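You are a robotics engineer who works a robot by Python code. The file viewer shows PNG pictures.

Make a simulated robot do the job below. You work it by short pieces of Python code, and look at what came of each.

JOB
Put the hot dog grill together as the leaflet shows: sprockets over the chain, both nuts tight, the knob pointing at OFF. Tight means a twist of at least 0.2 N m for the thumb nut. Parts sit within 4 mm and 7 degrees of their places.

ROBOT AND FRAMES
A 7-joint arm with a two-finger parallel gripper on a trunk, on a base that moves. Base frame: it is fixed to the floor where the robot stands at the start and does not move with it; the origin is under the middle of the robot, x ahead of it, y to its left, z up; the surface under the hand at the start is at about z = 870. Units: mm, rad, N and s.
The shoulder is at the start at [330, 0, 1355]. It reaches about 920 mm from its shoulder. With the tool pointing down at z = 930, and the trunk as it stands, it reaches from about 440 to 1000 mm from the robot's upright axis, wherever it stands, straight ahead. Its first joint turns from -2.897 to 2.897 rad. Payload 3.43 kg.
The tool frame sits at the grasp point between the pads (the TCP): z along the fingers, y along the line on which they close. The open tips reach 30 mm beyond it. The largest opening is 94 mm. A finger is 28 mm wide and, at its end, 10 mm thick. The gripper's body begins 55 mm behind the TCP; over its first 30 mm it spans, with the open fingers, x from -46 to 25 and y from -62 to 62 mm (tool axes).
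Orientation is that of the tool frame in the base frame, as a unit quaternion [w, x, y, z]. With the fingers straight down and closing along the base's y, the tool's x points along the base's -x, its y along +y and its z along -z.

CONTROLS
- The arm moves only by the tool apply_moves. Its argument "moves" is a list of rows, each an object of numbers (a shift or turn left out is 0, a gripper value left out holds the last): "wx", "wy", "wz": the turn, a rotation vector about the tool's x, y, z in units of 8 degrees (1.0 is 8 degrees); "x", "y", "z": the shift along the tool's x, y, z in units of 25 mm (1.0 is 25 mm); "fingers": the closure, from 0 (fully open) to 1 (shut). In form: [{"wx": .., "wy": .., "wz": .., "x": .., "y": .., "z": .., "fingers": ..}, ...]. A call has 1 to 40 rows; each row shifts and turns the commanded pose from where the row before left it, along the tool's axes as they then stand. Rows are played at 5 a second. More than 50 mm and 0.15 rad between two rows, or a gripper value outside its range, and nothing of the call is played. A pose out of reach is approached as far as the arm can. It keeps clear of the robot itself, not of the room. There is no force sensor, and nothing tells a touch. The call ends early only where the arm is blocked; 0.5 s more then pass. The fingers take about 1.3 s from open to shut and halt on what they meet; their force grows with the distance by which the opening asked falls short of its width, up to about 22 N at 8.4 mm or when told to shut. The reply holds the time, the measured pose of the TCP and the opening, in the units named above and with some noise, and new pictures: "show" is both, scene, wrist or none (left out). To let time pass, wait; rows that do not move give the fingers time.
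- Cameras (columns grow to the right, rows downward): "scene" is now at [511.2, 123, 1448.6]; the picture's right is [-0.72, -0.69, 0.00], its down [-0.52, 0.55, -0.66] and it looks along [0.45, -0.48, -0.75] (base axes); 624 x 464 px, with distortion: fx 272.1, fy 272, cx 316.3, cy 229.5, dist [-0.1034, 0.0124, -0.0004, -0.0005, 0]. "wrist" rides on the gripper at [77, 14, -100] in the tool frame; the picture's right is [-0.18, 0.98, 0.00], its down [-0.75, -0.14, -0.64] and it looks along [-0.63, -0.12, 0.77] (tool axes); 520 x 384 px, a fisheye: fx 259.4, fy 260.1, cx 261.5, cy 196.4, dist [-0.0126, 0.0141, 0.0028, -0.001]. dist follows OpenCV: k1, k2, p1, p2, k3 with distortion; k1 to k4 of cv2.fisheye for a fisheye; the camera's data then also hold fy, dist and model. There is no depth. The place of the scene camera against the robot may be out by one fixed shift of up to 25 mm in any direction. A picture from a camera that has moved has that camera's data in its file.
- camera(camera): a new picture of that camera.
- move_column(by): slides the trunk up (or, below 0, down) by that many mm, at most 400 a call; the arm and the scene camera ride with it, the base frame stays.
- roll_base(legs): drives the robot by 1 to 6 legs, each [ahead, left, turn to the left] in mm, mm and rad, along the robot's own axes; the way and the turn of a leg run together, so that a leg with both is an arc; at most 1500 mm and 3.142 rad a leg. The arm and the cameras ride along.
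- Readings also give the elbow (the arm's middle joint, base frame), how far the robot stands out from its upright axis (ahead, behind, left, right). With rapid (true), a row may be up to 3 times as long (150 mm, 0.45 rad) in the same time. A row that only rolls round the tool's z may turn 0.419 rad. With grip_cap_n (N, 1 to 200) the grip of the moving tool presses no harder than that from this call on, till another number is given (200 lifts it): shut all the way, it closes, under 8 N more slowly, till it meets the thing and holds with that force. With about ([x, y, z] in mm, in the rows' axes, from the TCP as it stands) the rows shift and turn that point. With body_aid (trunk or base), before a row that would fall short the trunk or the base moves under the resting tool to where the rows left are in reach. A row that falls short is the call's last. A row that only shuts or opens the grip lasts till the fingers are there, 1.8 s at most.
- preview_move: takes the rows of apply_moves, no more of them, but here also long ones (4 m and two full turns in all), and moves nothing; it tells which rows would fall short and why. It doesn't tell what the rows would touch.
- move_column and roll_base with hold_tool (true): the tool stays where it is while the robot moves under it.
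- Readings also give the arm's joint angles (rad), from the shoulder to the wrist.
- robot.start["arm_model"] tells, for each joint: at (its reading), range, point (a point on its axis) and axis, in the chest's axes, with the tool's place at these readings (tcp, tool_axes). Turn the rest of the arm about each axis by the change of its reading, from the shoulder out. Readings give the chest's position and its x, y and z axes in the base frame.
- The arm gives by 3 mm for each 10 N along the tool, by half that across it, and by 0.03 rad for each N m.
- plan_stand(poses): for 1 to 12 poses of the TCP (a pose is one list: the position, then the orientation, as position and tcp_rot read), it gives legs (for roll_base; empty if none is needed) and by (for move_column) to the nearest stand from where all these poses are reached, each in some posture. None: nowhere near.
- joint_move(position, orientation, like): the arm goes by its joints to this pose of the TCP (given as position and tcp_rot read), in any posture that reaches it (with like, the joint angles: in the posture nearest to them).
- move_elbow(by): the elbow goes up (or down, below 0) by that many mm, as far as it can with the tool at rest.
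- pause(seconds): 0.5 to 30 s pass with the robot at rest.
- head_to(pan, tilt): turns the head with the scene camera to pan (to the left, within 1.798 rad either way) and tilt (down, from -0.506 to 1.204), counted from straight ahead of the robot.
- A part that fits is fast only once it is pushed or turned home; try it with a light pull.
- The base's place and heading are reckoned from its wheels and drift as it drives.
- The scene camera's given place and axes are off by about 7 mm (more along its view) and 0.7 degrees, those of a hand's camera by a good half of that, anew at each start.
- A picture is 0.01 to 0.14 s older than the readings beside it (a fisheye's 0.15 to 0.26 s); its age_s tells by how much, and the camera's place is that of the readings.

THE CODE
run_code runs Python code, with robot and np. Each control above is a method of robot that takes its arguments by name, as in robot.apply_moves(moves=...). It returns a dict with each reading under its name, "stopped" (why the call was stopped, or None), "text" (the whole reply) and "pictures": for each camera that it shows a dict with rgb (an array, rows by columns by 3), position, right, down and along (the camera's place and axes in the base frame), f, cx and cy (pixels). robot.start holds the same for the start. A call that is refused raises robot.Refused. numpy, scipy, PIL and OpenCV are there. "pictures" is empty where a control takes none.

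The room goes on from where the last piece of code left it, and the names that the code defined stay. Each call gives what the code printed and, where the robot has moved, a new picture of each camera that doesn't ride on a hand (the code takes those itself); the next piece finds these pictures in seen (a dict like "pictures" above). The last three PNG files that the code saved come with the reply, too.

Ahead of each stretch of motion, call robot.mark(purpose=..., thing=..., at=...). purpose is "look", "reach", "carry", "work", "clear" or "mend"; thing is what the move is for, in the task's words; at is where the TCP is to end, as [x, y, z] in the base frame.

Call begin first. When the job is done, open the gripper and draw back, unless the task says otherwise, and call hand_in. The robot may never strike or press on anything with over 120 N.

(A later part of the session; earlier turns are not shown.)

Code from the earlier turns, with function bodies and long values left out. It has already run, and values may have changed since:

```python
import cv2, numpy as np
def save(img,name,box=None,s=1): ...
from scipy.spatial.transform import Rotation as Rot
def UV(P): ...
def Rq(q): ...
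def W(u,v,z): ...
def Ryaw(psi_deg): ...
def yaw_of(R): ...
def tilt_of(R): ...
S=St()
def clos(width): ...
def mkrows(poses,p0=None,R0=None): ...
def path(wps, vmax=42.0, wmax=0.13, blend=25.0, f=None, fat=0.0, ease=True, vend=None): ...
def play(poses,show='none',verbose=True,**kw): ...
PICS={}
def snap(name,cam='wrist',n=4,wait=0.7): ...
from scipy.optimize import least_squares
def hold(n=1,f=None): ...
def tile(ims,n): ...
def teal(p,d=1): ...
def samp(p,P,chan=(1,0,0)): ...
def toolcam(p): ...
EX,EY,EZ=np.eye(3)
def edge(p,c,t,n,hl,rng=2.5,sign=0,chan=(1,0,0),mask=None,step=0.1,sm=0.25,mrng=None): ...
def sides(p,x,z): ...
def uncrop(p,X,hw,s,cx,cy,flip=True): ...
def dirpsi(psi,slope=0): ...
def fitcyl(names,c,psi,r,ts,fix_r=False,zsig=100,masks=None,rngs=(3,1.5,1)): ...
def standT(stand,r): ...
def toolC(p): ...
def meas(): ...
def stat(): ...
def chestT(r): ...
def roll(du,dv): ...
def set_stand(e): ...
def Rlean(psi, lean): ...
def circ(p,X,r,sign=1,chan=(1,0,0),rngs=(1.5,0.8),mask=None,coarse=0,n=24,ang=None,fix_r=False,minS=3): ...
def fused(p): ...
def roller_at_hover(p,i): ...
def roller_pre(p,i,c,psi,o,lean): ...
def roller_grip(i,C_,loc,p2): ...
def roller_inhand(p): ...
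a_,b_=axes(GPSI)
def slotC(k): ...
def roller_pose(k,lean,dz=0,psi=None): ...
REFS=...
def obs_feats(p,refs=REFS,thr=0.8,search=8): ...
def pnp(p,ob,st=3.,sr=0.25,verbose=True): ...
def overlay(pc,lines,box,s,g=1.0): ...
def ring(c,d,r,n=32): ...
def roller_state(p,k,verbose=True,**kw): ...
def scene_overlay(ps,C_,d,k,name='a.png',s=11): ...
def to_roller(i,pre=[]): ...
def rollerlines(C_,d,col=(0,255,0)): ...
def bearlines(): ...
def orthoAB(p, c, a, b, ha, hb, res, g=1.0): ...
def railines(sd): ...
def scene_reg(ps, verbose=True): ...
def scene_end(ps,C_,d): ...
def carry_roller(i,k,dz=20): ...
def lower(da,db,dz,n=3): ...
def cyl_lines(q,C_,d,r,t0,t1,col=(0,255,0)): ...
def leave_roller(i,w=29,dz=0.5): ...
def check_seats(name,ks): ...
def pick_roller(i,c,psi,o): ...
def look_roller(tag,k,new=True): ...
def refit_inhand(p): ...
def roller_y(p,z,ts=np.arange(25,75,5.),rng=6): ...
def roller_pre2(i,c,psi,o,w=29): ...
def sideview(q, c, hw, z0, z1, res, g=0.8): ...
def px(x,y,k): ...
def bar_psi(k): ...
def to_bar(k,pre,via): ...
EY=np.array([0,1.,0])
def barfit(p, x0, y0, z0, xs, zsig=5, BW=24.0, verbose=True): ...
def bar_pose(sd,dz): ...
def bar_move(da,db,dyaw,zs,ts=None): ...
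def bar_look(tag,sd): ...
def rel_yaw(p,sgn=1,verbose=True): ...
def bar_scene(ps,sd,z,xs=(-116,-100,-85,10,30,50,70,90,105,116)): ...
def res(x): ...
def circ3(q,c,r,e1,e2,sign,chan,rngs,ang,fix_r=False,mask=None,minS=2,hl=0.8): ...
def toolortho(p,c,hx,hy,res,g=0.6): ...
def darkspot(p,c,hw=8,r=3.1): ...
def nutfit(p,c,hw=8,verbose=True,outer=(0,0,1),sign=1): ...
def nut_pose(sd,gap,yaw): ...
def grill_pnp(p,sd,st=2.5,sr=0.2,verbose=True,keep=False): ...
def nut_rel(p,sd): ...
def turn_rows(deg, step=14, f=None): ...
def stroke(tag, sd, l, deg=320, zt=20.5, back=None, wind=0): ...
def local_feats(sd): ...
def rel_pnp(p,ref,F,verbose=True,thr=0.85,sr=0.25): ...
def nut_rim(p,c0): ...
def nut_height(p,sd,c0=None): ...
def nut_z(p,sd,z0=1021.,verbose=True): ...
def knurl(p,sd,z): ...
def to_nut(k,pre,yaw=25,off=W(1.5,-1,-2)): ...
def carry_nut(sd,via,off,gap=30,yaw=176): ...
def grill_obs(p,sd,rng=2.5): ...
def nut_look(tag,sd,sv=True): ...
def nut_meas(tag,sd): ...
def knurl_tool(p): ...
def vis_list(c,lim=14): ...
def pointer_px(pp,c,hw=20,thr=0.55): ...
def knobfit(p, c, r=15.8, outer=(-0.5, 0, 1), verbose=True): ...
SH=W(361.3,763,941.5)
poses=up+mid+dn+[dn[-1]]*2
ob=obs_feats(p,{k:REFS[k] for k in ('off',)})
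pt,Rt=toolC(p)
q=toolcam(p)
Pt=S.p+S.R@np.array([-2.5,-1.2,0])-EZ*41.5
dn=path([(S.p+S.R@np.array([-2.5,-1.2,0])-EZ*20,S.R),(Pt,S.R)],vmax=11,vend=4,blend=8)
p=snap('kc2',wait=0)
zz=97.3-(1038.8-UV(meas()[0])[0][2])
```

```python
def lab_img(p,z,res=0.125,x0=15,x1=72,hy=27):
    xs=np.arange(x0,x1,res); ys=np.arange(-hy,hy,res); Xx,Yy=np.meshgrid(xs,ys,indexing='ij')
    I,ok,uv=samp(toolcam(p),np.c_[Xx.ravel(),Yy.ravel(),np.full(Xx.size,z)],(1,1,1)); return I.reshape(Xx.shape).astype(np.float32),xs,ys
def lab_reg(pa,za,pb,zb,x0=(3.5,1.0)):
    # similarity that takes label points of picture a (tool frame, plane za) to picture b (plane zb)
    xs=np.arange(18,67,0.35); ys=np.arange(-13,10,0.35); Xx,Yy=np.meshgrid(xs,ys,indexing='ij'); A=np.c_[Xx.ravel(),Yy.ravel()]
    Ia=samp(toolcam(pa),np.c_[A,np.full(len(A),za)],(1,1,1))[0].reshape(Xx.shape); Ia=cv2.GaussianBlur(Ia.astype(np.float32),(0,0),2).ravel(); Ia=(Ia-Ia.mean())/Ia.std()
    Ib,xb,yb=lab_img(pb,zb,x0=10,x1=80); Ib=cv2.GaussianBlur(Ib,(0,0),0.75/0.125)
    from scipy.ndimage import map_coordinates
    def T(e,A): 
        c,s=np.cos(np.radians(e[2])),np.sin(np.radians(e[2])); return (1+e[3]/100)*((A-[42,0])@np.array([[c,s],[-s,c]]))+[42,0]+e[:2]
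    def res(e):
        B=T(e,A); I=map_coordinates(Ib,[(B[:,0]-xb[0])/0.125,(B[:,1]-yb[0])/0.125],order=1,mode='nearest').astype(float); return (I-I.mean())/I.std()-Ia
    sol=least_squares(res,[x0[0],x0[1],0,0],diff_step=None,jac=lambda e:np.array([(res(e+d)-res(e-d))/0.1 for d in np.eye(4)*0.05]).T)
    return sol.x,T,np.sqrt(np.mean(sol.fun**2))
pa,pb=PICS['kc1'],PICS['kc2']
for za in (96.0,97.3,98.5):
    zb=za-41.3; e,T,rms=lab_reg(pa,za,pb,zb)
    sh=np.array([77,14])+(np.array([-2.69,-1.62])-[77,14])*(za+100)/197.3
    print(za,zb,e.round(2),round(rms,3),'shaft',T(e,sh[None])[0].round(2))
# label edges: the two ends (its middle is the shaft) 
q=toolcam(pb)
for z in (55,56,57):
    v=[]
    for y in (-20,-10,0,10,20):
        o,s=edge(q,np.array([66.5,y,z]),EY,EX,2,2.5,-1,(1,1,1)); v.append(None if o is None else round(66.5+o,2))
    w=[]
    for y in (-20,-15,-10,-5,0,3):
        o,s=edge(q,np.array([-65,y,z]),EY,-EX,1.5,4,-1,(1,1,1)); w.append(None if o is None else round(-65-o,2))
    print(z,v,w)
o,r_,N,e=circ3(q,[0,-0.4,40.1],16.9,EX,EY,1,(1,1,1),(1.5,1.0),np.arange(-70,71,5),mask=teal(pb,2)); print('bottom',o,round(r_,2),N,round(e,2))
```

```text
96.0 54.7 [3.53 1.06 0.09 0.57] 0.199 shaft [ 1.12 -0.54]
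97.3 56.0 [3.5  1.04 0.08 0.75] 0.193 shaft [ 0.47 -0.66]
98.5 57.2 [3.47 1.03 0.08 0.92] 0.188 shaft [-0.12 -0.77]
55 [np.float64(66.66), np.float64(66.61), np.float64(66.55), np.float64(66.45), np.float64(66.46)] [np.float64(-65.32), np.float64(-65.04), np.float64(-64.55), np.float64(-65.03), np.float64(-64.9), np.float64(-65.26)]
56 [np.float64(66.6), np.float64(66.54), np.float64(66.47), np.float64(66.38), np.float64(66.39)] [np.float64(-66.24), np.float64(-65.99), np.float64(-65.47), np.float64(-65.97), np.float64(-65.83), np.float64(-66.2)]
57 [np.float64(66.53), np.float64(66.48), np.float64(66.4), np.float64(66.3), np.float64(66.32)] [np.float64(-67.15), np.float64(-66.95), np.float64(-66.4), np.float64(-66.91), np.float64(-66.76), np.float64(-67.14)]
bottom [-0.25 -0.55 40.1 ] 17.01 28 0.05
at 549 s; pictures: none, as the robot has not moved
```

```python
def lab_state(p,verbose=True):
    z0=56.0-(997.5-UV(np.array(standT(p['stand'],p['r'])[0]@np.array(p['r']['position'])+standT(p['stand'],p['r'])[1]))[0][2])
    z=z0
    for it in range(2):
        e,T,rms=lab_reg(PICS['kc2'],56.0,p,z,x0=(0,0)); 
        if it==0: z=(z+100)/(1+e[3]/100)-100
    sh=T(e,np.array([[0.55,-0.62]]))[0]
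    q=toolcam(p); o,r_,N,er=circ3(q,[-0.25,-0.55,40.1],17.0,EX,EY,1,(1,1,1),(3,1.5,1.0),np.arange(-70,71,5),mask=teal(p,2),fix_r=True)
    cen,ang,o2=knobfit(p,[0,-0.4,19],verbose=False)
    if verbose: print(p['name'],'label z kin %.2f pic %.2f'%(z0,z),'shaft',sh.round(2),'label rot %.2f'%e[2],'rms %.2f'%rms,'| knob bottom',None if o is None else o.round(2),N,round(er,2),'pointer',cen.round(2),'%.1f'%ang)
    return z,sh,o,cen,ang
Pt=S.p+S.R@np.array([0.8,0,0])-EZ*3.5
play([(S.p+S.R@np.array([0.8,0,0])-EZ*1.8,S.R,None)]+[(Pt,S.R,None)]*3)
p=snap('kc3',wait=0); lab_state(p)
save(cv2.resize(p['rgb'][20:230,170:330],None,fx=4,fy=4,interpolation=cv2.INTER_CUBIC),'a.png')
```

```text
t550.2 meas [361.38 763.71 994.3 ] yaw -93.97 tilt 0.16 -0.03 meas-cmd [1.7  0.01 1.5 ] dyaw -0.57 grip 32.5 elbow [ 210.32  479.59 1273.9 ] chest z 1350.8 q [-2.37, 1.4, 1.82, 1.75, -1.34, -1.36, 2.21]
kc3 label z kin 52.80 pic 53.55 shaft [-1.06 -0.92] label rot -0.06 rms 0.10 | knob bottom [-0.24 -0.55 40.1 ] 28 0.05 pointer [ 7.65 -0.42] 0.7
at 550 s; pictures: scene, a.png
```

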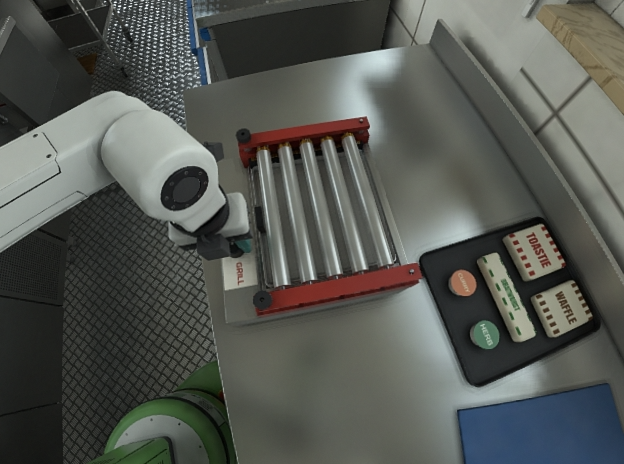

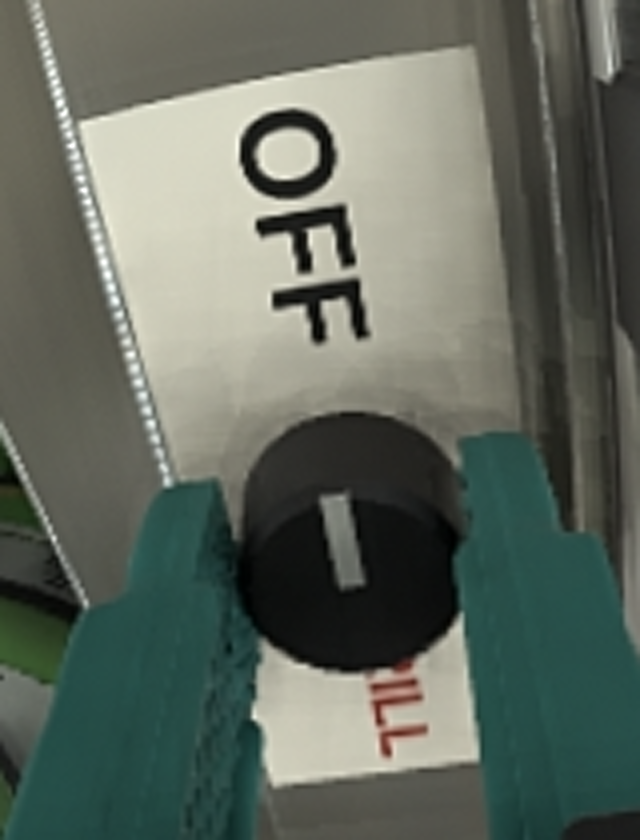

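```python
P1=S.p+S.R@np.array([-0.3,-0.25,0])
play([(P1-EZ*1.5,S.R,None),(P1-EZ*3.5,S.R,None)]+[(P1-EZ*5.5,S.R,None)]*3)
p=snap('kc4',wait=0); lab_state(p)
save(cv2.resize(p['rgb'][20:230,170:330],None,fx=4,fy=4,interpolation=cv2.INTER_CUBIC),'a.png')
```

```text
t551.3 meas [360.45 762.94 988.4 ] yaw -93.97 tilt 0.16 -0.03 meas-cmd [ 1.06 -0.5   1.1 ] dyaw -0.57 grip 32.5 elbow [ 207.14  479.9  1270.  ] chest z 1350.8 q [-2.36, 1.39, 1.83, 1.74, -1.34, -1.35, 2.21]
kc4 label z kin 46.90 pic 48.48 shaft [-1.33 -0.74] label rot -0.02 rms 0.17 | knob bottom [-0.24 -0.52 40.1 ] 27 0.06 pointer [ 7.72 -0.43] 0.8
at 551 s; pictures: scene, a.png
```

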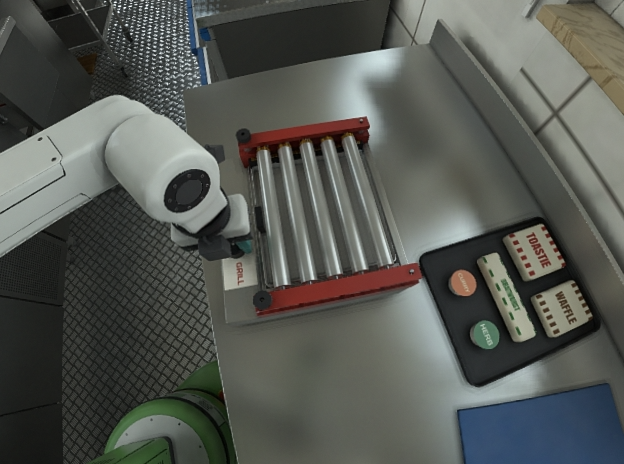

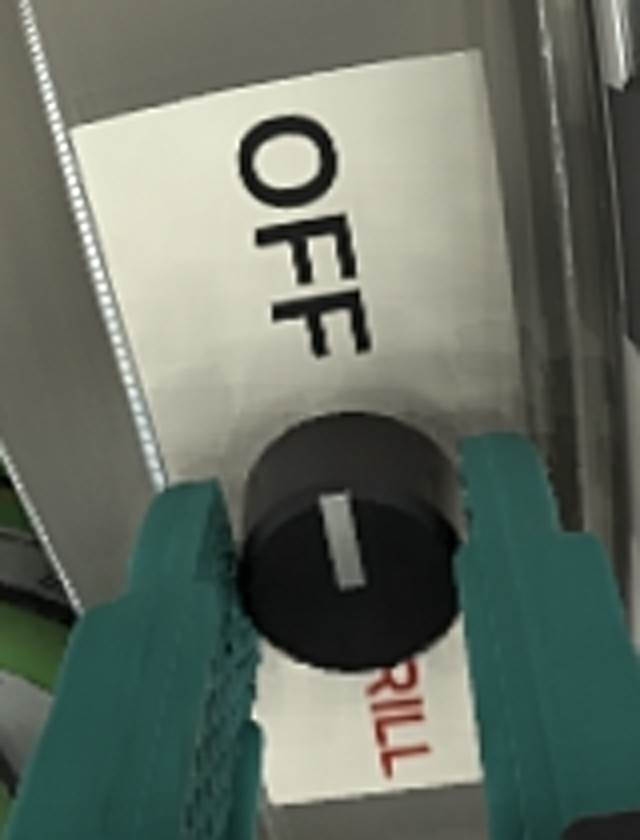

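```python
robot.mark(purpose='work',thing='knob',at=list(SH+EZ*40.5))
P1=S.p+S.R@np.array([-0.15,0,0])
play([(P1-EZ*d,S.R,None) for d in (2,4,6,8,9.5,9.5,9.5)])
p=snap('kc5',wait=0); lab_state(p)
save(cv2.resize(p['rgb'][20:230,170:330],None,fx=4,fy=4,interpolation=cv2.INTER_CUBIC),'a.png')
```

```text
t552.8 meas [359.19 763.32 982.6 ] yaw -93.88 tilt 0.41 0.00 meas-cmd [-0.05 -0.11  4.8 ] dyaw -0.48 grip 32.4 elbow [ 209.4   481.59 1268.3 ] chest z 1350.9 q [-2.37, 1.38, 1.83, 1.74, -1.32, -1.35, 2.21]
kc5 label z kin 41.10 pic 42.91 shaft [-0.94 -0.73] label rot 0.06 rms 0.21 | knob bottom [-0.27 -0.52 40.1 ] 27 0.05 pointer [ 7.9 -0.5] 1.2
at 553 s; pictures: scene, a.png
```

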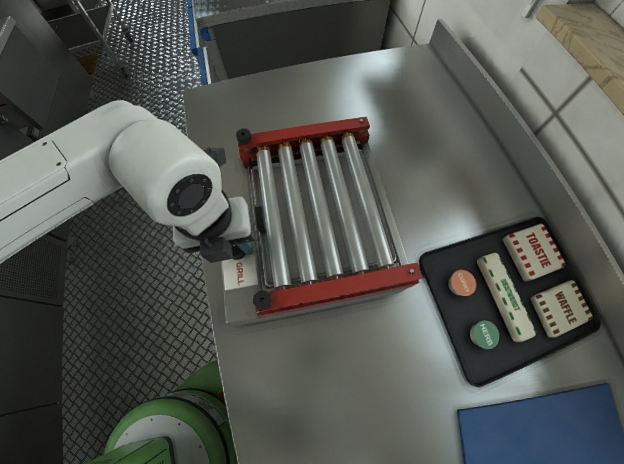

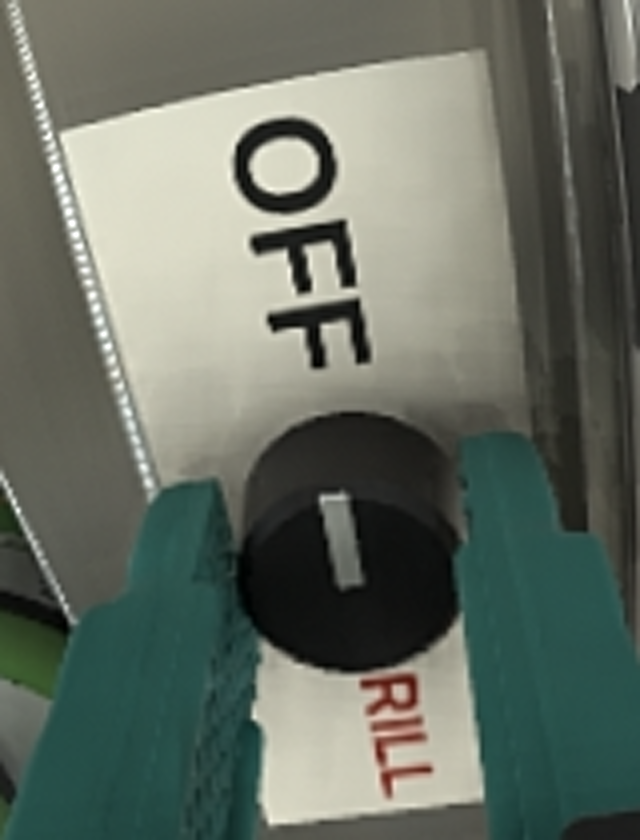

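```python
P1=S.p.copy()
play([(P1-EZ*d,S.R,None) for d in (1.2,2.4,3.6,3.6,3.6)])
p=snap('kc6',wait=0); lab_state(p)
save(np.hstack([cv2.resize(PICS[n]['rgb'][20:230,170:330],None,fx=4,fy=4,interpolation=cv2.INTER_CUBIC) for n in ('kc5','kc6')]),'a.png')
```

```text
t553.9 meas [360.4  763.52 980.3 ] yaw -93.72 tilt 0.41 0.00 meas-cmd [1.16 0.09 6.1 ] dyaw -0.32 grip 32.8 elbow [ 209.16  479.49 1268.5 ] chest z 1350.9 q [-2.37, 1.37, 1.84, 1.74, -1.32, -1.34, 2.21]
kc6 label z kin 38.80 pic 40.72 shaft [-0.95 -0.69] label rot 0.11 rms 0.23 | knob bottom [-1.17 -0.69 40.1 ] 28 0.07 pointer [ 6.39 -0.69] 0.9
at 554 s; pictures: scene, a.png
```

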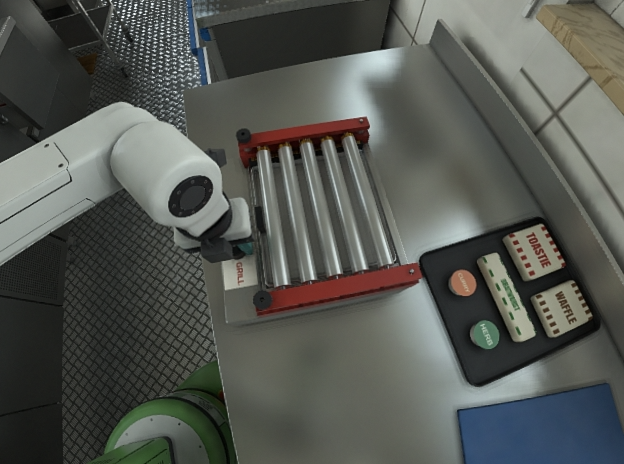

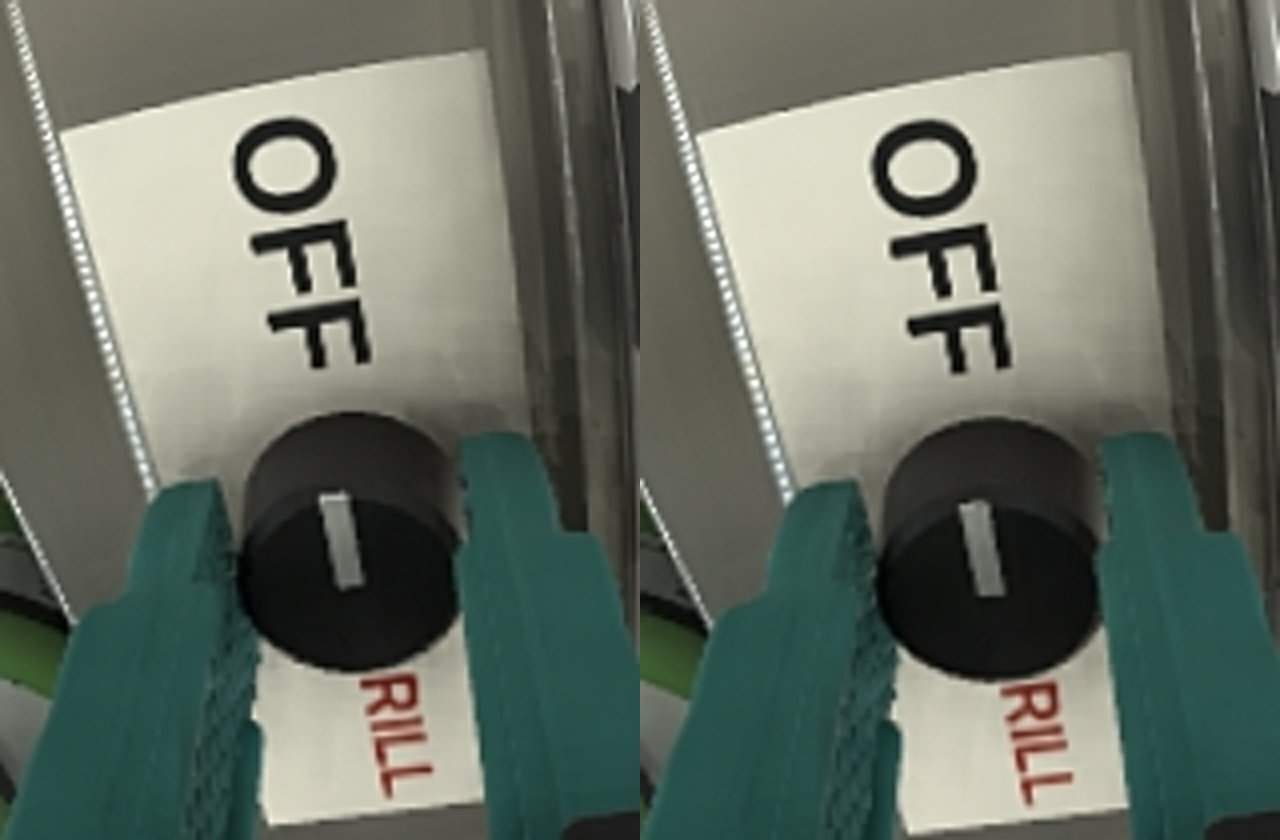

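```python
P1=S.p.copy()
play([(P1+EZ*d,S.R,None) for d in (2.5,4.9,4.9)],verbose=True)
play([(S.p,S.R,1.0)]*2+[(S.p+EZ*d,S.R,1.0) for d in (1.5,3,4.5,5.5,5.5,5.5)],grip_cap_n=3)
p=snap('kc7',wait=0); lab_state(p)
save(np.hstack([cv2.resize(PICS[n]['rgb'][20:230,170:330],None,fx=4,fy=4,interpolation=cv2.INTER_CUBIC) for n in ('kc6','kc7')]),'a.png')
```

```text
t554.6 meas [360.31 763.56 980.3 ] yaw -93.72 tilt 0.51 0.07 meas-cmd [1.07 0.14 1.2 ] dyaw -0.32 grip 32.8 elbow [ 209.16  479.48 1268.5 ] chest z 1350.6 q [-2.37, 1.37, 1.84, 1.74, -1.32, -1.34, 2.21]
t556.3 meas [360.03 763.91 984.1 ] yaw -93.72 tilt -0.19 -0.13 meas-cmd [ 0.79  0.49 -0.5 ] dyaw -0.32 grip 33.1 elbow [ 208.56  483.1  1274.1 ] chest z 1352.9 q [-2.36, 1.38, 1.84, 1.73, -1.34, -1.34, 2.21]
kc7 label z kin 42.60 pic 44.71 shaft [-0.51 -0.58] label rot 0.04 rms 0.20 | knob bottom [ 0.88 -0.23 40.1 ] 28 0.08 pointer [ 9.15 -0.18] 1.0
at 556 s; pictures: scene, a.png
```

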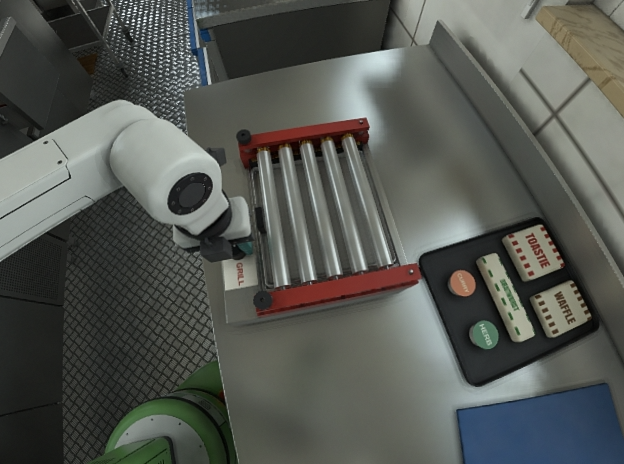

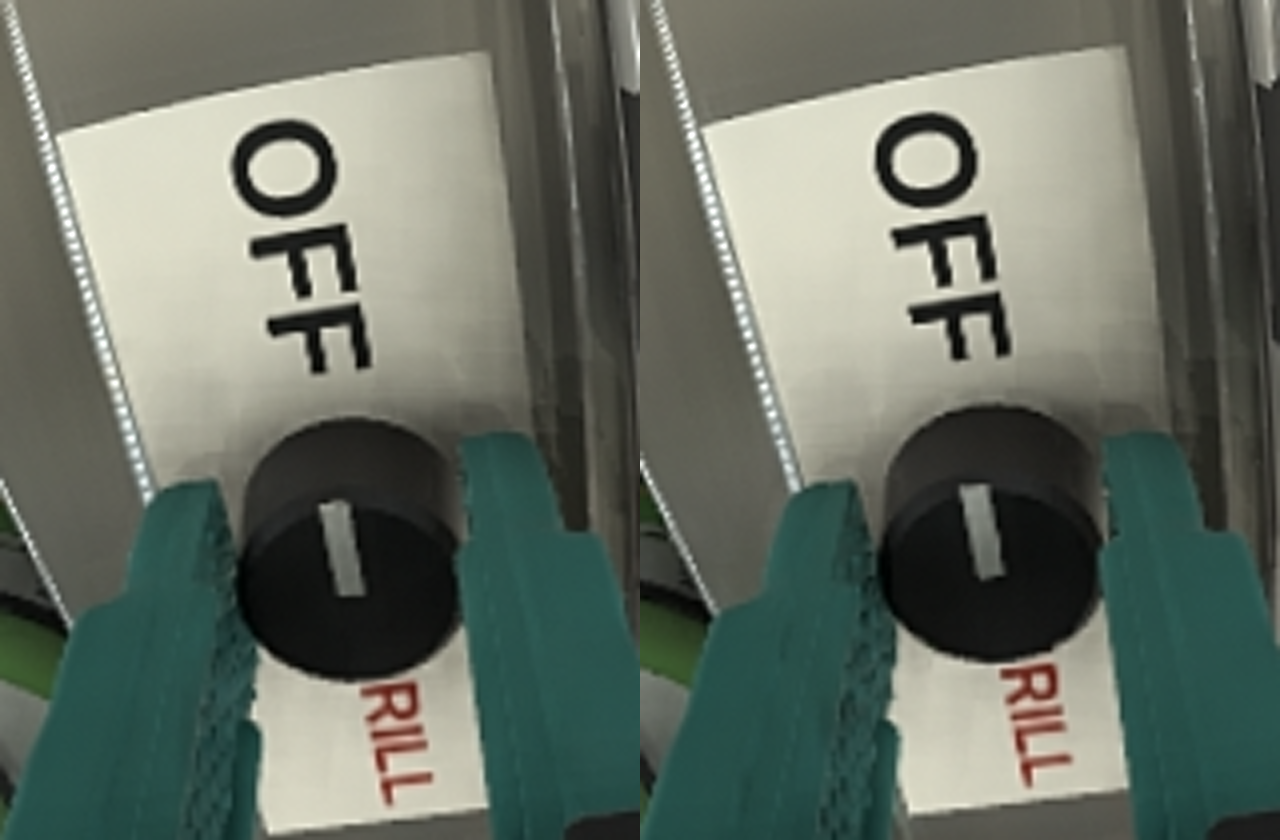

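```python
Pe=W(335,690,1120)
robot.mark(purpose='clear',thing='knob',at=list(Pe))
P0=S.p.copy(); R0=S.R.copy()
rel=[(P0,R0,clos(43))]*3
up=path([(P0+EZ*45,R0),(Pe,R0)],vmax=30,blend=25,vend=8)
poses=rel+up+[up[-1]]*2
pv=robot.preview_move(moves=mkrows(poses)); print(pv['text'],len(poses))
if 'every row' in pv['text']:
    play(poses,grip_cap_n=200)
    p=snap('fin_w',wait=0); s_=snap('fin_s','scene',wait=0)
    save(cv2.resize(p['rgb'],None,fx=2.2,fy=2.2,interpolation=cv2.INTER_CUBIC),'a.png')
    save(s_['rgb'],'b.png',box=(190,90,450,350),s=4)
print([(n,PICS[n]['r']['grip_width']) for n in list(PICS)[-60:]])
```

```text
every row is in reach 13
t559.5 meas [ 338.68  689.76 1121.  ] yaw -93.88 tilt 0.41 0.00 meas-cmd [ 3.68 -0.24  1.  ] dyaw -0.48 grip 43.3 elbow [ 153.91  416.04 1354.  ] chest z 1355.5 q [-2.6, 1.57, 1.66, 1.93, -1.54, -1.48, 2.31]
[('s29', 24.3), ('nLb', 24.3), ('s30', 24.3), ('nLc', 24.3), ('nLd', 24.3), ('nLe', 24.3), ('nLf', 24.7), ('nLg', 24.3), ('nLh', 24.3), ('nLi', 24.3), ('nLj', 24.3), ('nLk', 33.3), ('nL2e', 24.7), ('nL2', 32.9), ('nL3e', 25.2), ('nL3', 32.7), ('nL4e', 24.3), ('nL4', 33.3), ('nL5e', 24.8), ('nL5', 33.1), ('nL6e', 25.1), ('nL6', 33.2), ('nL7a', 24.5), ('nL7b', 24.5), ('nut2h', 38.2), ('s31', 38.2), ('nut2p', 34.5), ('nut2c', 24.9), ('nRa', 24.6), ('nRb', 24.6), ('nRc', 24.6), ('nRd', 24.6), ('nR1e', 24.6), ('nR1', 33.5), ('nR2e', 24.8), ('nR2', 33.2), ('nR3e', 25.0), ('nR3', 32.9), ('nR4e', 25.0), ('nR4', 33.1), ('nR5a', 25.0), ('nR5b', 25.2), ('nR5c', 25.2), ('nR6a', 25.1), ('nR6b', 25.1), ('nR6c', 25.1), ('knh', 46.0), ('s32', 46.0), ('knp', 40.4), ('kng', 32.5), ('kng2', 32.5), ('kc1', 32.5), ('kc2', 32.5), ('kc3', 32.5), ('kc4', 32.5), ('kc5', 32.4), ('kc6', 32.8), ('kc7', 33.1), ('fin_w', 43.3), ('fin_s', 43.3)]
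at 560 s; pictures: scene, a.png, b.png
```

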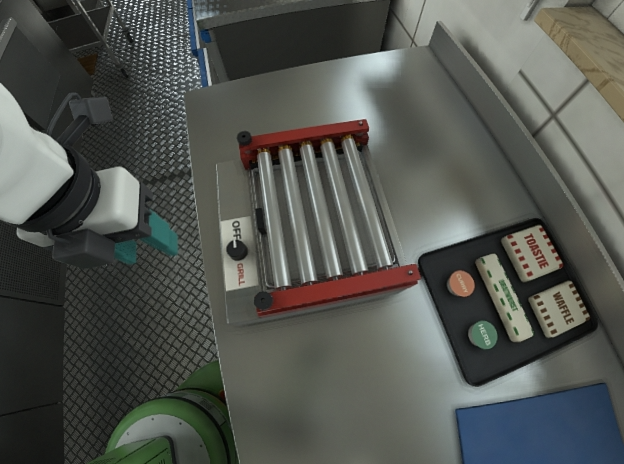

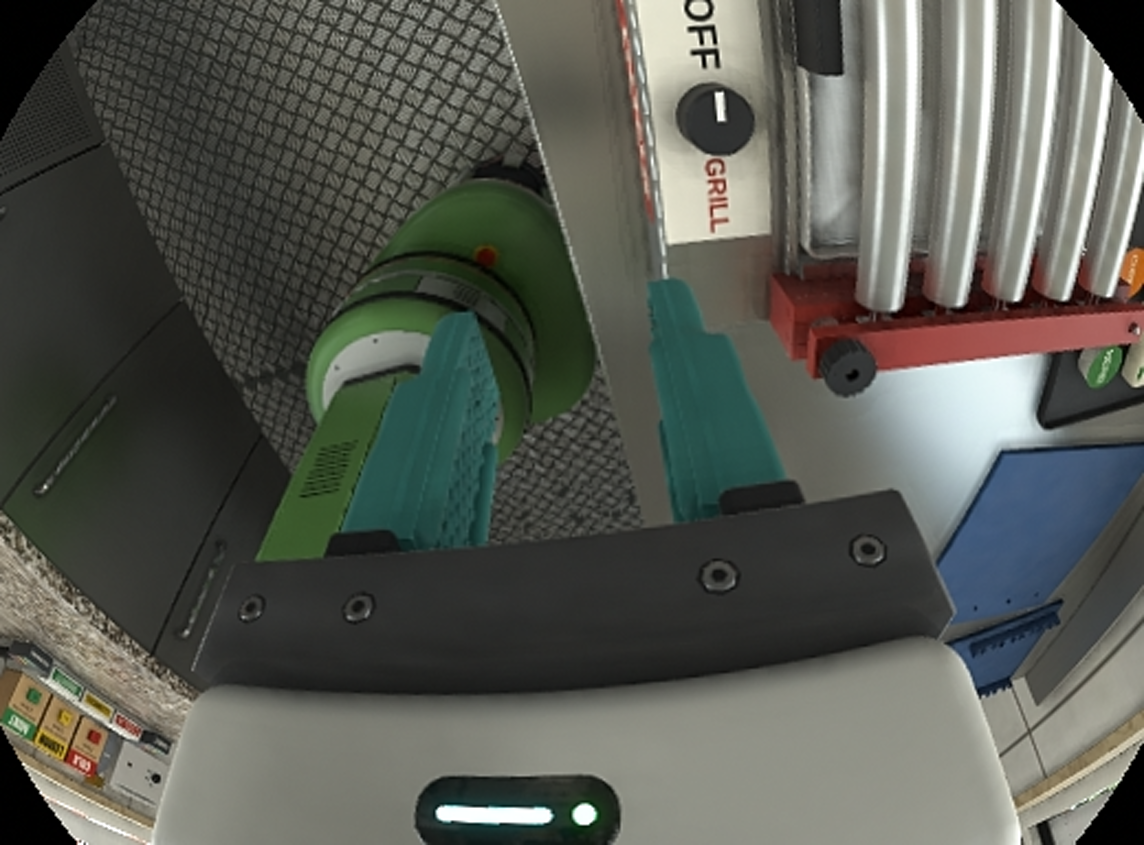

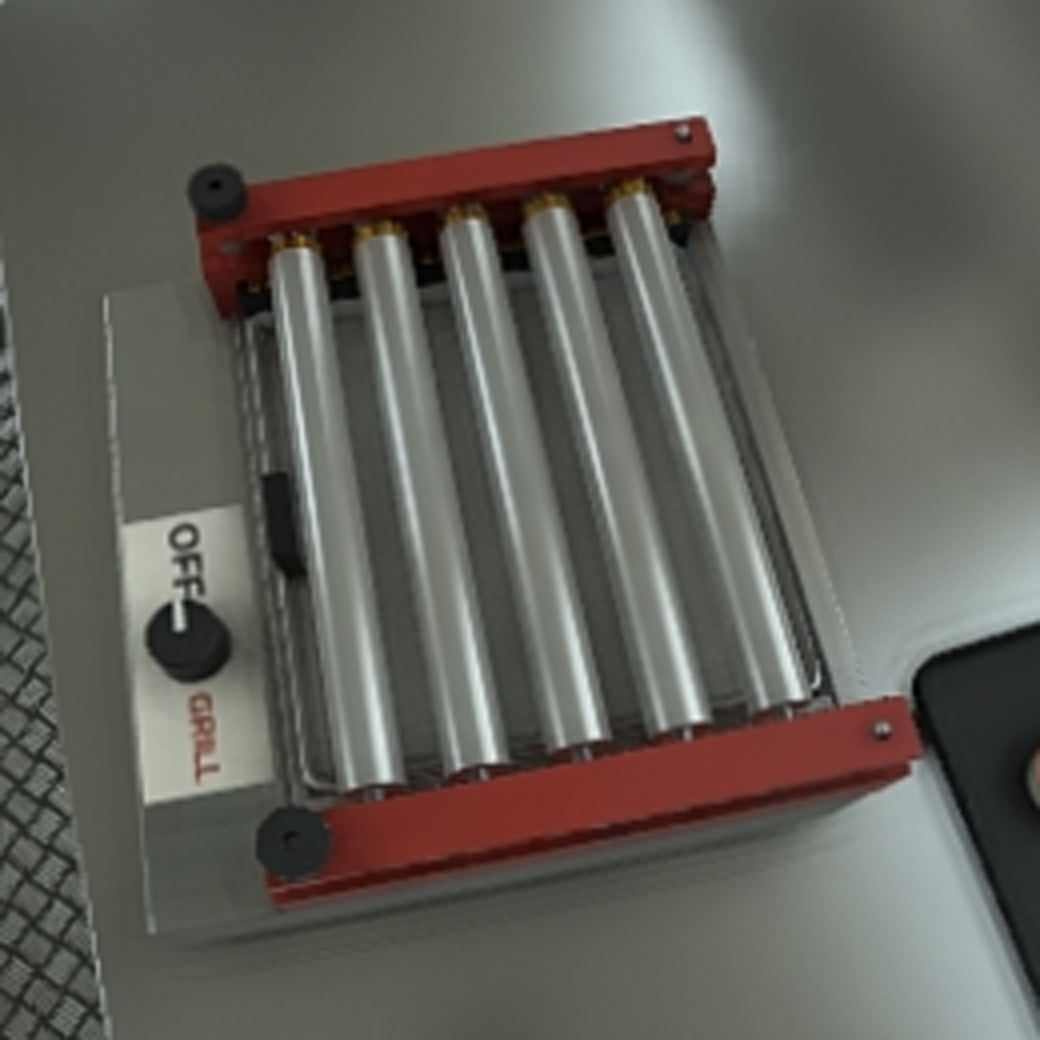

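```python
p=PICS['fin_w']
ob=obs_feats(p,{k:REFS[k] for k in ('off','grill')}); print(ob)
if ob: pnp(p,ob)
uv,X,phi,sz=pointer_px(p,SH+EZ*22.5,hw=18); print('pointer',UV(X),phi,sz, 'rel to shaft a,b',(X-SH)@a_,(X-SH)@b_)
for n in PICS:
    if n.startswith('nL') or n.startswith('nR'):
        r=PICS[n]['r']; A_,t_=standT(PICS[n]['stand'],r); R=A_@Rq(r['tcp_rot']); P=UV(A_@np.array(r['position'])+t_)[0]
        print(n,'t%.1f'%r['clock'],P.round(1),'yaw %.2f'%yaw_of(R),'tilt',np.round(tilt_of(R),2),'q7 %.3f'%r['joint angles'][6],'w',r['grip_width'])
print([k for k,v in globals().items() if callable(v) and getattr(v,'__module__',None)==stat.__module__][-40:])
print(S.r['text'])
```

```text
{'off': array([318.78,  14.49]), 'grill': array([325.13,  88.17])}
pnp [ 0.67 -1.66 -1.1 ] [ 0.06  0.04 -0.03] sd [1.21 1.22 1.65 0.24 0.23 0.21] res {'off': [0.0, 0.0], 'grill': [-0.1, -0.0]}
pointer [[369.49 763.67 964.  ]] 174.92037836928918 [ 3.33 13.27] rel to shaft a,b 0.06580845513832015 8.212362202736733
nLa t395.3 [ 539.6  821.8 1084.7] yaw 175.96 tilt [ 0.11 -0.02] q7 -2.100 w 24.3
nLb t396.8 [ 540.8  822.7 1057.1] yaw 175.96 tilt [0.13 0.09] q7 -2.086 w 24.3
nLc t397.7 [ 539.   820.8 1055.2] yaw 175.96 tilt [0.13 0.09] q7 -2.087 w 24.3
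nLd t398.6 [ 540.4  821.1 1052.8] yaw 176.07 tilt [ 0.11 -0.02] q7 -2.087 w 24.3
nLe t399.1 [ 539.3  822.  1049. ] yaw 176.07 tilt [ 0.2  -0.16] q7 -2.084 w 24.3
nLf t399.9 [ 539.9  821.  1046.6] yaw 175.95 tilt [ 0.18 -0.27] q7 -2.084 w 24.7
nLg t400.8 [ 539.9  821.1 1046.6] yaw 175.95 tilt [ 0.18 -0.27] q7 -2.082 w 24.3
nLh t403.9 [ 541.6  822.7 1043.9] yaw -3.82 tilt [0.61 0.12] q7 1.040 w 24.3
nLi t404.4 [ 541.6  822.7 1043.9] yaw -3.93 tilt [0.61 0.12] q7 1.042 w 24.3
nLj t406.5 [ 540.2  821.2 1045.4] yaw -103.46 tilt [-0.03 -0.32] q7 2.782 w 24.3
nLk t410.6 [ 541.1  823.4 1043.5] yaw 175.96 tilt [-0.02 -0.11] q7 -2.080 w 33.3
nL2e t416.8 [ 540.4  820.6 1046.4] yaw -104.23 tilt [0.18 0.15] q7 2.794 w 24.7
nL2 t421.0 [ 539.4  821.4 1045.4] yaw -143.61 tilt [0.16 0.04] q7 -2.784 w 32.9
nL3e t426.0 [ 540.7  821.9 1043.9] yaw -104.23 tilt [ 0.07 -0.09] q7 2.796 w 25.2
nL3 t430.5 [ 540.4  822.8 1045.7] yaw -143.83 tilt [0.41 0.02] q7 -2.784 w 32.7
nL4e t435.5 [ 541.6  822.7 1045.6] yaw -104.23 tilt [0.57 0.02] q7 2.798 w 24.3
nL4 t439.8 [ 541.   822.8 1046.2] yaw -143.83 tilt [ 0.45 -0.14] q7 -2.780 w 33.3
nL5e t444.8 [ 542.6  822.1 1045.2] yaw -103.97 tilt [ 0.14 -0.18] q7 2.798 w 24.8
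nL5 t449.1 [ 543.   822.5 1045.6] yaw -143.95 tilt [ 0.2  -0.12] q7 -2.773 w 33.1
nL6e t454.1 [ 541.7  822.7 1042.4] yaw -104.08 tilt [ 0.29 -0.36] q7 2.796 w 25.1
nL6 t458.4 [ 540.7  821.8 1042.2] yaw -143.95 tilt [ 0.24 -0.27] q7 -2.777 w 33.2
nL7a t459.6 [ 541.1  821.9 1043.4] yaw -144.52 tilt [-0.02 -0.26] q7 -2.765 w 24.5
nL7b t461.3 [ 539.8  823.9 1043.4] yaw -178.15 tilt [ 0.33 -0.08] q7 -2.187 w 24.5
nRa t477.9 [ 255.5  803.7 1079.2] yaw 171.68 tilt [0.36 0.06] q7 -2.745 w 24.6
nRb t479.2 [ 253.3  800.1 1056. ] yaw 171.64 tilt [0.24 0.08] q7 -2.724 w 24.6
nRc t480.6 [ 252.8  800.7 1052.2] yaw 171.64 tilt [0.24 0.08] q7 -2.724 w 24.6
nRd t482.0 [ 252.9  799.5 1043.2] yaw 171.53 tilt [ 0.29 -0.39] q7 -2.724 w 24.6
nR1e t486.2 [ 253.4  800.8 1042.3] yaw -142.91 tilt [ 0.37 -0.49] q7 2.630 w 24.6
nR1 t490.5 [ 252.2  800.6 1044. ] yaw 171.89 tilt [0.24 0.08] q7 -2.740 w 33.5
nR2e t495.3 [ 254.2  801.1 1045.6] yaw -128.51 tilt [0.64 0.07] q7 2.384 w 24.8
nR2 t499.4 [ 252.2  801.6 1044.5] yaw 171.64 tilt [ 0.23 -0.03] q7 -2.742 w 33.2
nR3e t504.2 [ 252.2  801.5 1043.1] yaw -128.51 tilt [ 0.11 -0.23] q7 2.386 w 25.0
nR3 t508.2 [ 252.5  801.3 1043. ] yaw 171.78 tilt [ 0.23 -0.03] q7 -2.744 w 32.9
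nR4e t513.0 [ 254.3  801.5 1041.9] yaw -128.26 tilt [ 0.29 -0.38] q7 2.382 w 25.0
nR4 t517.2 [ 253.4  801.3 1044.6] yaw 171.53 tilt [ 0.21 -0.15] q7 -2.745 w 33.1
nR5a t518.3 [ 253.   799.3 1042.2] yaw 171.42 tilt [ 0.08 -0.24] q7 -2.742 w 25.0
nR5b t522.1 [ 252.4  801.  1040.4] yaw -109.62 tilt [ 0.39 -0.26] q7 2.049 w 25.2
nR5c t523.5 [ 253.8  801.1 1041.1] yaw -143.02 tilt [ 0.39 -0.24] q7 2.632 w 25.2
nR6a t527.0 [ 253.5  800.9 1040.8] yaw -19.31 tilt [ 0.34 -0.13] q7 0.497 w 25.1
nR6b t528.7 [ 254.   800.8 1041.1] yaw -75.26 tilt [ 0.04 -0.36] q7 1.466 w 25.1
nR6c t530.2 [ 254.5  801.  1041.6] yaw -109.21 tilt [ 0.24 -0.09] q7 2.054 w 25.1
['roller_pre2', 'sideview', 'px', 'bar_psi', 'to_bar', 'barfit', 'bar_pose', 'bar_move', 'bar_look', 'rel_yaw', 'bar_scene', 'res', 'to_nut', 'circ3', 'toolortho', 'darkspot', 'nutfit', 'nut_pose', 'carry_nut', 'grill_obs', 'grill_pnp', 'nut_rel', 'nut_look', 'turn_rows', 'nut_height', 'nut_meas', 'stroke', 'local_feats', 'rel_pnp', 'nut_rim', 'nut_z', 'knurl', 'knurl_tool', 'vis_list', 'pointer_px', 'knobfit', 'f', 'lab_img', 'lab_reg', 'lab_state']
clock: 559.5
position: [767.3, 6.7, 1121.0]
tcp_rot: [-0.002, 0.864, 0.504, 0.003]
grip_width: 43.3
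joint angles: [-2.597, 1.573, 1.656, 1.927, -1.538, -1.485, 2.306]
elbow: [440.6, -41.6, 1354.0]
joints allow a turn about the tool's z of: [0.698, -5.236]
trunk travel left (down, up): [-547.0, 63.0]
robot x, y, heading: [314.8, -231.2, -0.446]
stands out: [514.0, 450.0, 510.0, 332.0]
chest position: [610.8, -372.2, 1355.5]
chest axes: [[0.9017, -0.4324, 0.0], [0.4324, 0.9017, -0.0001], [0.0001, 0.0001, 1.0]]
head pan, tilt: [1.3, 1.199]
at 560 s; pictures: none, as the robot has not moved
```

```python
fn=stroke.__code__.co_filename
import linecache
ks=[k for k in linecache.cache if k[:5]==fn[:5]]
nums=sorted(int(k[4:]) for k in ks if k[4:].isdigit()); print(nums)
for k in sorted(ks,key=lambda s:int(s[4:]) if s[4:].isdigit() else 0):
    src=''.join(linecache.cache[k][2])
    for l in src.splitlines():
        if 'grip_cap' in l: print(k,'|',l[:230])
print([ (n,PICS[n]['r']['grip_width']) for n in list(PICS)[-130:-60]])
print(robot.start['text'][:1500])
```

```text
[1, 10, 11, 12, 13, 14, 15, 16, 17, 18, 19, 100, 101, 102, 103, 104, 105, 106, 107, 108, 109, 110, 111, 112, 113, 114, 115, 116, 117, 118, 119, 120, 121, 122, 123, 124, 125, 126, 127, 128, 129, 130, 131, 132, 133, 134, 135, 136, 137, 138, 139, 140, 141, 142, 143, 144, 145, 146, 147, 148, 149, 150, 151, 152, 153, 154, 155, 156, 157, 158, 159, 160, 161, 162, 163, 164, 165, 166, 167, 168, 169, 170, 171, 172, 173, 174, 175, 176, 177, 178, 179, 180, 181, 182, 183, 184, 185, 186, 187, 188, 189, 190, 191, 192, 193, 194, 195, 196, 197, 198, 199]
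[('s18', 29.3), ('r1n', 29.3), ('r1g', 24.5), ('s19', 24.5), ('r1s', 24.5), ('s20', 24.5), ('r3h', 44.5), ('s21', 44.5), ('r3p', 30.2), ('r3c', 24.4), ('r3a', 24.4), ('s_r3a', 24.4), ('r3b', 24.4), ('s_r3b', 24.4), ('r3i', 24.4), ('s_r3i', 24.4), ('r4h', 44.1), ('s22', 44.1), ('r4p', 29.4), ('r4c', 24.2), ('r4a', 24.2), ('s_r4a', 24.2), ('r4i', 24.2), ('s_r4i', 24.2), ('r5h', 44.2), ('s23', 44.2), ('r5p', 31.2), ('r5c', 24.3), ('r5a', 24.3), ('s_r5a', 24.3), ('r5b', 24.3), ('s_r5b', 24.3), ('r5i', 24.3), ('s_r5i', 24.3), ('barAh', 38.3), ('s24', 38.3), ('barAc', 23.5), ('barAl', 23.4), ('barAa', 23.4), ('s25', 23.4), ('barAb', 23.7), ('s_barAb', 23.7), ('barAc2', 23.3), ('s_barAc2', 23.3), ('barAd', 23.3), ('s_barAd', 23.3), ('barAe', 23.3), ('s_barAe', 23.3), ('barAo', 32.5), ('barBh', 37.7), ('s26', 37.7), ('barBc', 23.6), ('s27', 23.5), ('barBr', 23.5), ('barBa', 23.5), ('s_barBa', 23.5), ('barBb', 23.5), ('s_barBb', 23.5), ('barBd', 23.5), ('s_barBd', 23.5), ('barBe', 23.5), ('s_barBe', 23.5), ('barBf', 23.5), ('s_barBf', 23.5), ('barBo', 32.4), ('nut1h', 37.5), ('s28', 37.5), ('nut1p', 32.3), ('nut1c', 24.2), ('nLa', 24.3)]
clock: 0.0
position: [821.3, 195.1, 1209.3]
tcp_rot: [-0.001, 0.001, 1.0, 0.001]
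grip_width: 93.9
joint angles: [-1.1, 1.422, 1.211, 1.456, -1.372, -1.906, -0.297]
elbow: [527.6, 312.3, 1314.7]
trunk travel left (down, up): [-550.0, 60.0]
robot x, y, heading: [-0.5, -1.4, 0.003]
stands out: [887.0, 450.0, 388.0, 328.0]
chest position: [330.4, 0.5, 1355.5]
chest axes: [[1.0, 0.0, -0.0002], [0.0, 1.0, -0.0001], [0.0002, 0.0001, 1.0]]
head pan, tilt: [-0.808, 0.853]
at 560 s; pictures: none, as the robot has not moved
```

```python
NR_=W(253.7,801,1041.8); offR=W(0.5,-1,1.2)
robot.mark(purpose='reach',thing='thumb nut',at=list(NR_))
Rn=Ryaw(-90); Pn=NR_-offR
P0,R0=S.p.copy(),S.R.copy()
mid=path([(Pn+W(4,-5,50),Rn),(Pn+EZ*14,Rn)],vmax=36,blend=25,vend=10,f=clos(37),fat=0.2); S.p,S.R=Pn+EZ*14,Rn
dn=path([(Pn,Rn)],vmax=8,vend=4); S.p,S.R=P0,R0
poses=mid+dn+[dn[-1]]*2
pv=robot.preview_move(moves=mkrows(poses)); print(pv['text'],len(poses))
for q_ in poses: print(UV(q_[0])[0].round(0),end='; ')
print()
if 'every row' in pv['text']:
    play(poses); p=snap('ckR0',wait=0)
    save(cv2.resize(p['rgb'],None,fx=2,fy=2,interpolation=cv2.INTER_CUBIC),'a.png'); save(toolortho(p,[0,0,UV(meas()[0])[0][2]-1020],25,25,0.08,0.5),'b.png')
```

```text
every row is in reach 13
[ 327.  701. 1117.]; [ 311.  724. 1111.]; [ 290.  751. 1103.]; [ 270.  779. 1095.]; [ 258.  795. 1081.]; [ 254.  801. 1064.]; [ 253.  802. 1055.]; [ 253.  802. 1053.]; [ 253.  802. 1048.]; [ 253.  802. 1043.]; [ 253.  802. 1041.]; [ 253.  802. 1041.]; [ 253.  802. 1041.]; 
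t562.2 meas [ 254.05  800.08 1041.4 ] yaw -90.79 tilt 0.19 -0.29 meas-cmd [ 0.85 -1.92  0.8 ] dyaw -0.79 grip 37.3 elbow [ 214.33  475.46 1296.5 ] chest z 1353.2 q [-2.37, 1.44, 1.8, 2.12, -1.33, -1.44, 1.79]
at 562 s; pictures: scene, a.png, b.png
```

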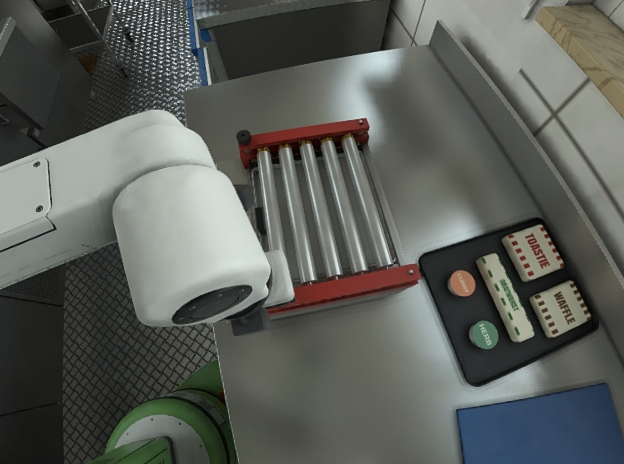

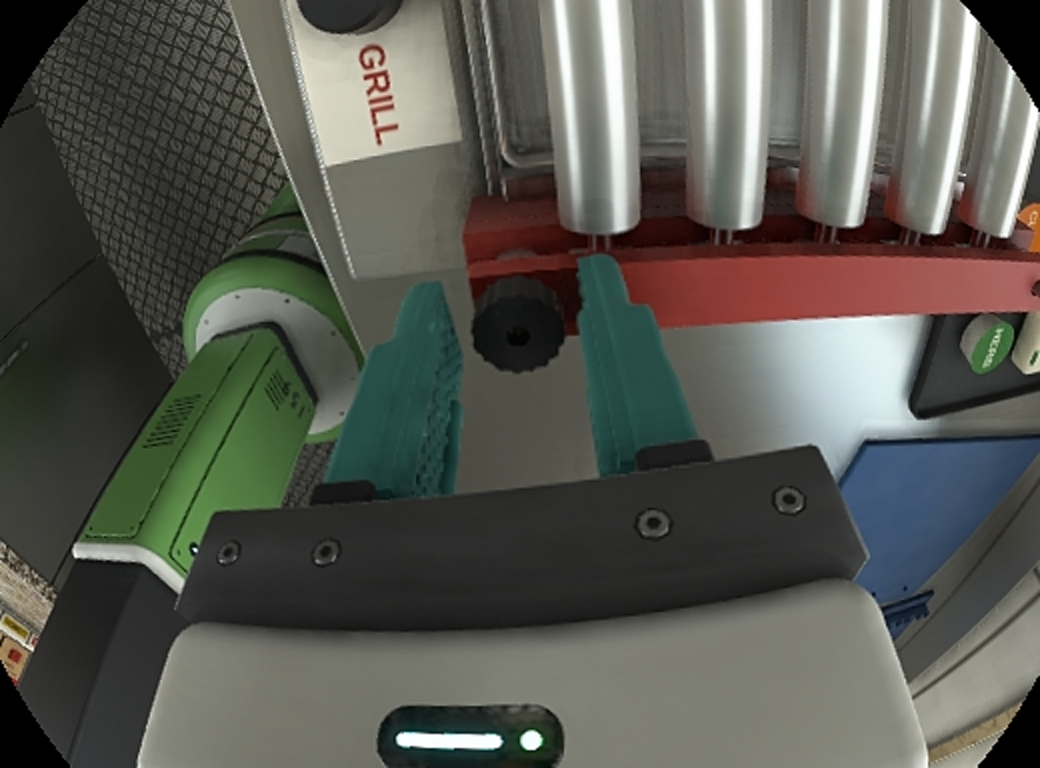

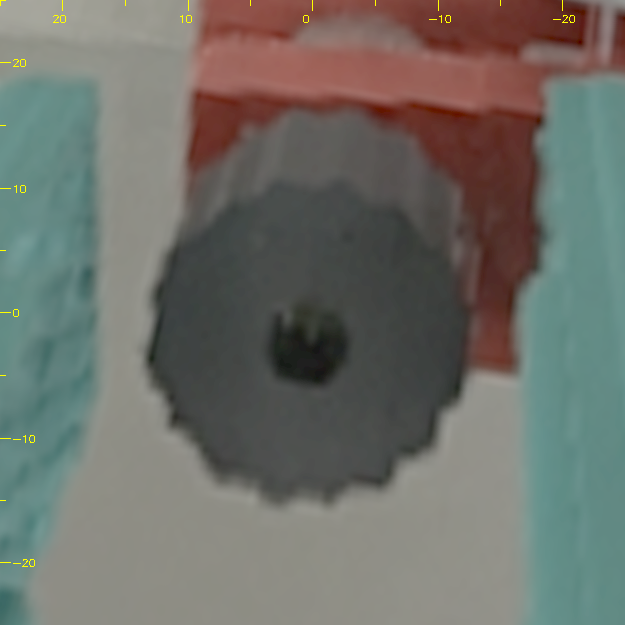

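```python
p=PICS['ckR0']; print(nut_rim(p,[-2,-0.4,21.0]),knurl_tool(p))
robot.mark(purpose='work',thing='thumb nut',at=list(NR_))
def rz(degs,f=None): return [(S.p.copy(),S.R@Rot.from_euler('z',np.radians(x)).as_matrix(),f) for x in degs]   # + = clockwise from above
P=S.p+S.R@np.array([-1.4,0,0])
play([(P,S.R,None),(P,S.R,1.0)],verbose=False)
CY={}
play(rz([1.5,3.5,5.5,7,8,8.6,9,9,9])); snap('ckR1',wait=0); CY['ckR1']=yaw_of(S.R)
play(rz([0.4,0.8,1.2,1.2,1.2])); snap('ckR2',wait=0); CY['ckR2']=yaw_of(S.R)
play([(S.p,S.R,clos(33))]+hold(2)); snap('ckR3',wait=0); CY['ckR3']=yaw_of(S.R)
for n in ('ckR0','ckR1','ckR2','ckR3'): print(n,CY.get(n),PICS[n]['r']['tcp_rot'],PICS[n]['r']['joint angles'],knurl_tool(PICS[n]))
save(tile([toolortho(PICS[n],[0,0,21],20,20,0.1,0.5) for n in ('ckR1','ckR2','ckR3')],3),'a.png')
```

```text
(array([-2.28, -0.48, 21.  ]), 85, 0.30215527527071767) (0.29, -8.6, 115)
t565.2 meas [ 252.09  799.91 1041.5 ] yaw -98.95 tilt 0.39 -0.14 meas-cmd [ 0.29 -2.09  0.9 ] dyaw 0.05 grip 24.4 elbow [ 211.46  478.49 1299.3 ] chest z 1353.2 q [-2.36, 1.45, 1.81, 2.13, -1.33, -1.43, 1.92]
t566.3 meas [ 252.13  800.   1041.5 ] yaw -99.98 tilt 0.37 -0.30 meas-cmd [ 0.33 -2.    0.9 ] dyaw 0.22 grip 24.8 elbow [ 212.8   478.29 1302.8 ] chest z 1353.2 q [-2.36, 1.45, 1.82, 2.13, -1.33, -1.43, 1.94]
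t567.5 meas [ 251.26  801.2  1042.4 ] yaw -100.54 tilt 0.30 -0.20 meas-cmd [-0.54 -0.8   1.8 ] dyaw -0.34 grip 32.7 elbow [ 213.42  476.34 1301.4 ] chest z 1353.2 q [-2.36, 1.46, 1.81, 2.13, -1.34, -1.43, 1.95]
ckR0 None [-0.003, 0.85, 0.527, 0.0] [-2.365, 1.44, 1.805, 2.122, -1.33, -1.445, 1.794] (0.29, -8.6, 115)
ckR1 -99.0 [-0.003, 0.885, 0.465, 0.002] [-2.363, 1.452, 1.813, 2.133, -1.332, -1.431, 1.925] (0.3, 7.7, 88)
ckR2 -100.2 [-0.004, 0.889, 0.457, 0.001] [-2.361, 1.454, 1.815, 2.131, -1.333, -1.431, 1.943] (0.29, 7.1, 88)
ckR3 -100.2 [-0.003, 0.892, 0.453, 0.001] [-2.358, 1.457, 1.813, 2.131, -1.337, -1.431, 1.951] (0.25, 7.6, 115)
at 568 s; pictures: scene, a.png
```

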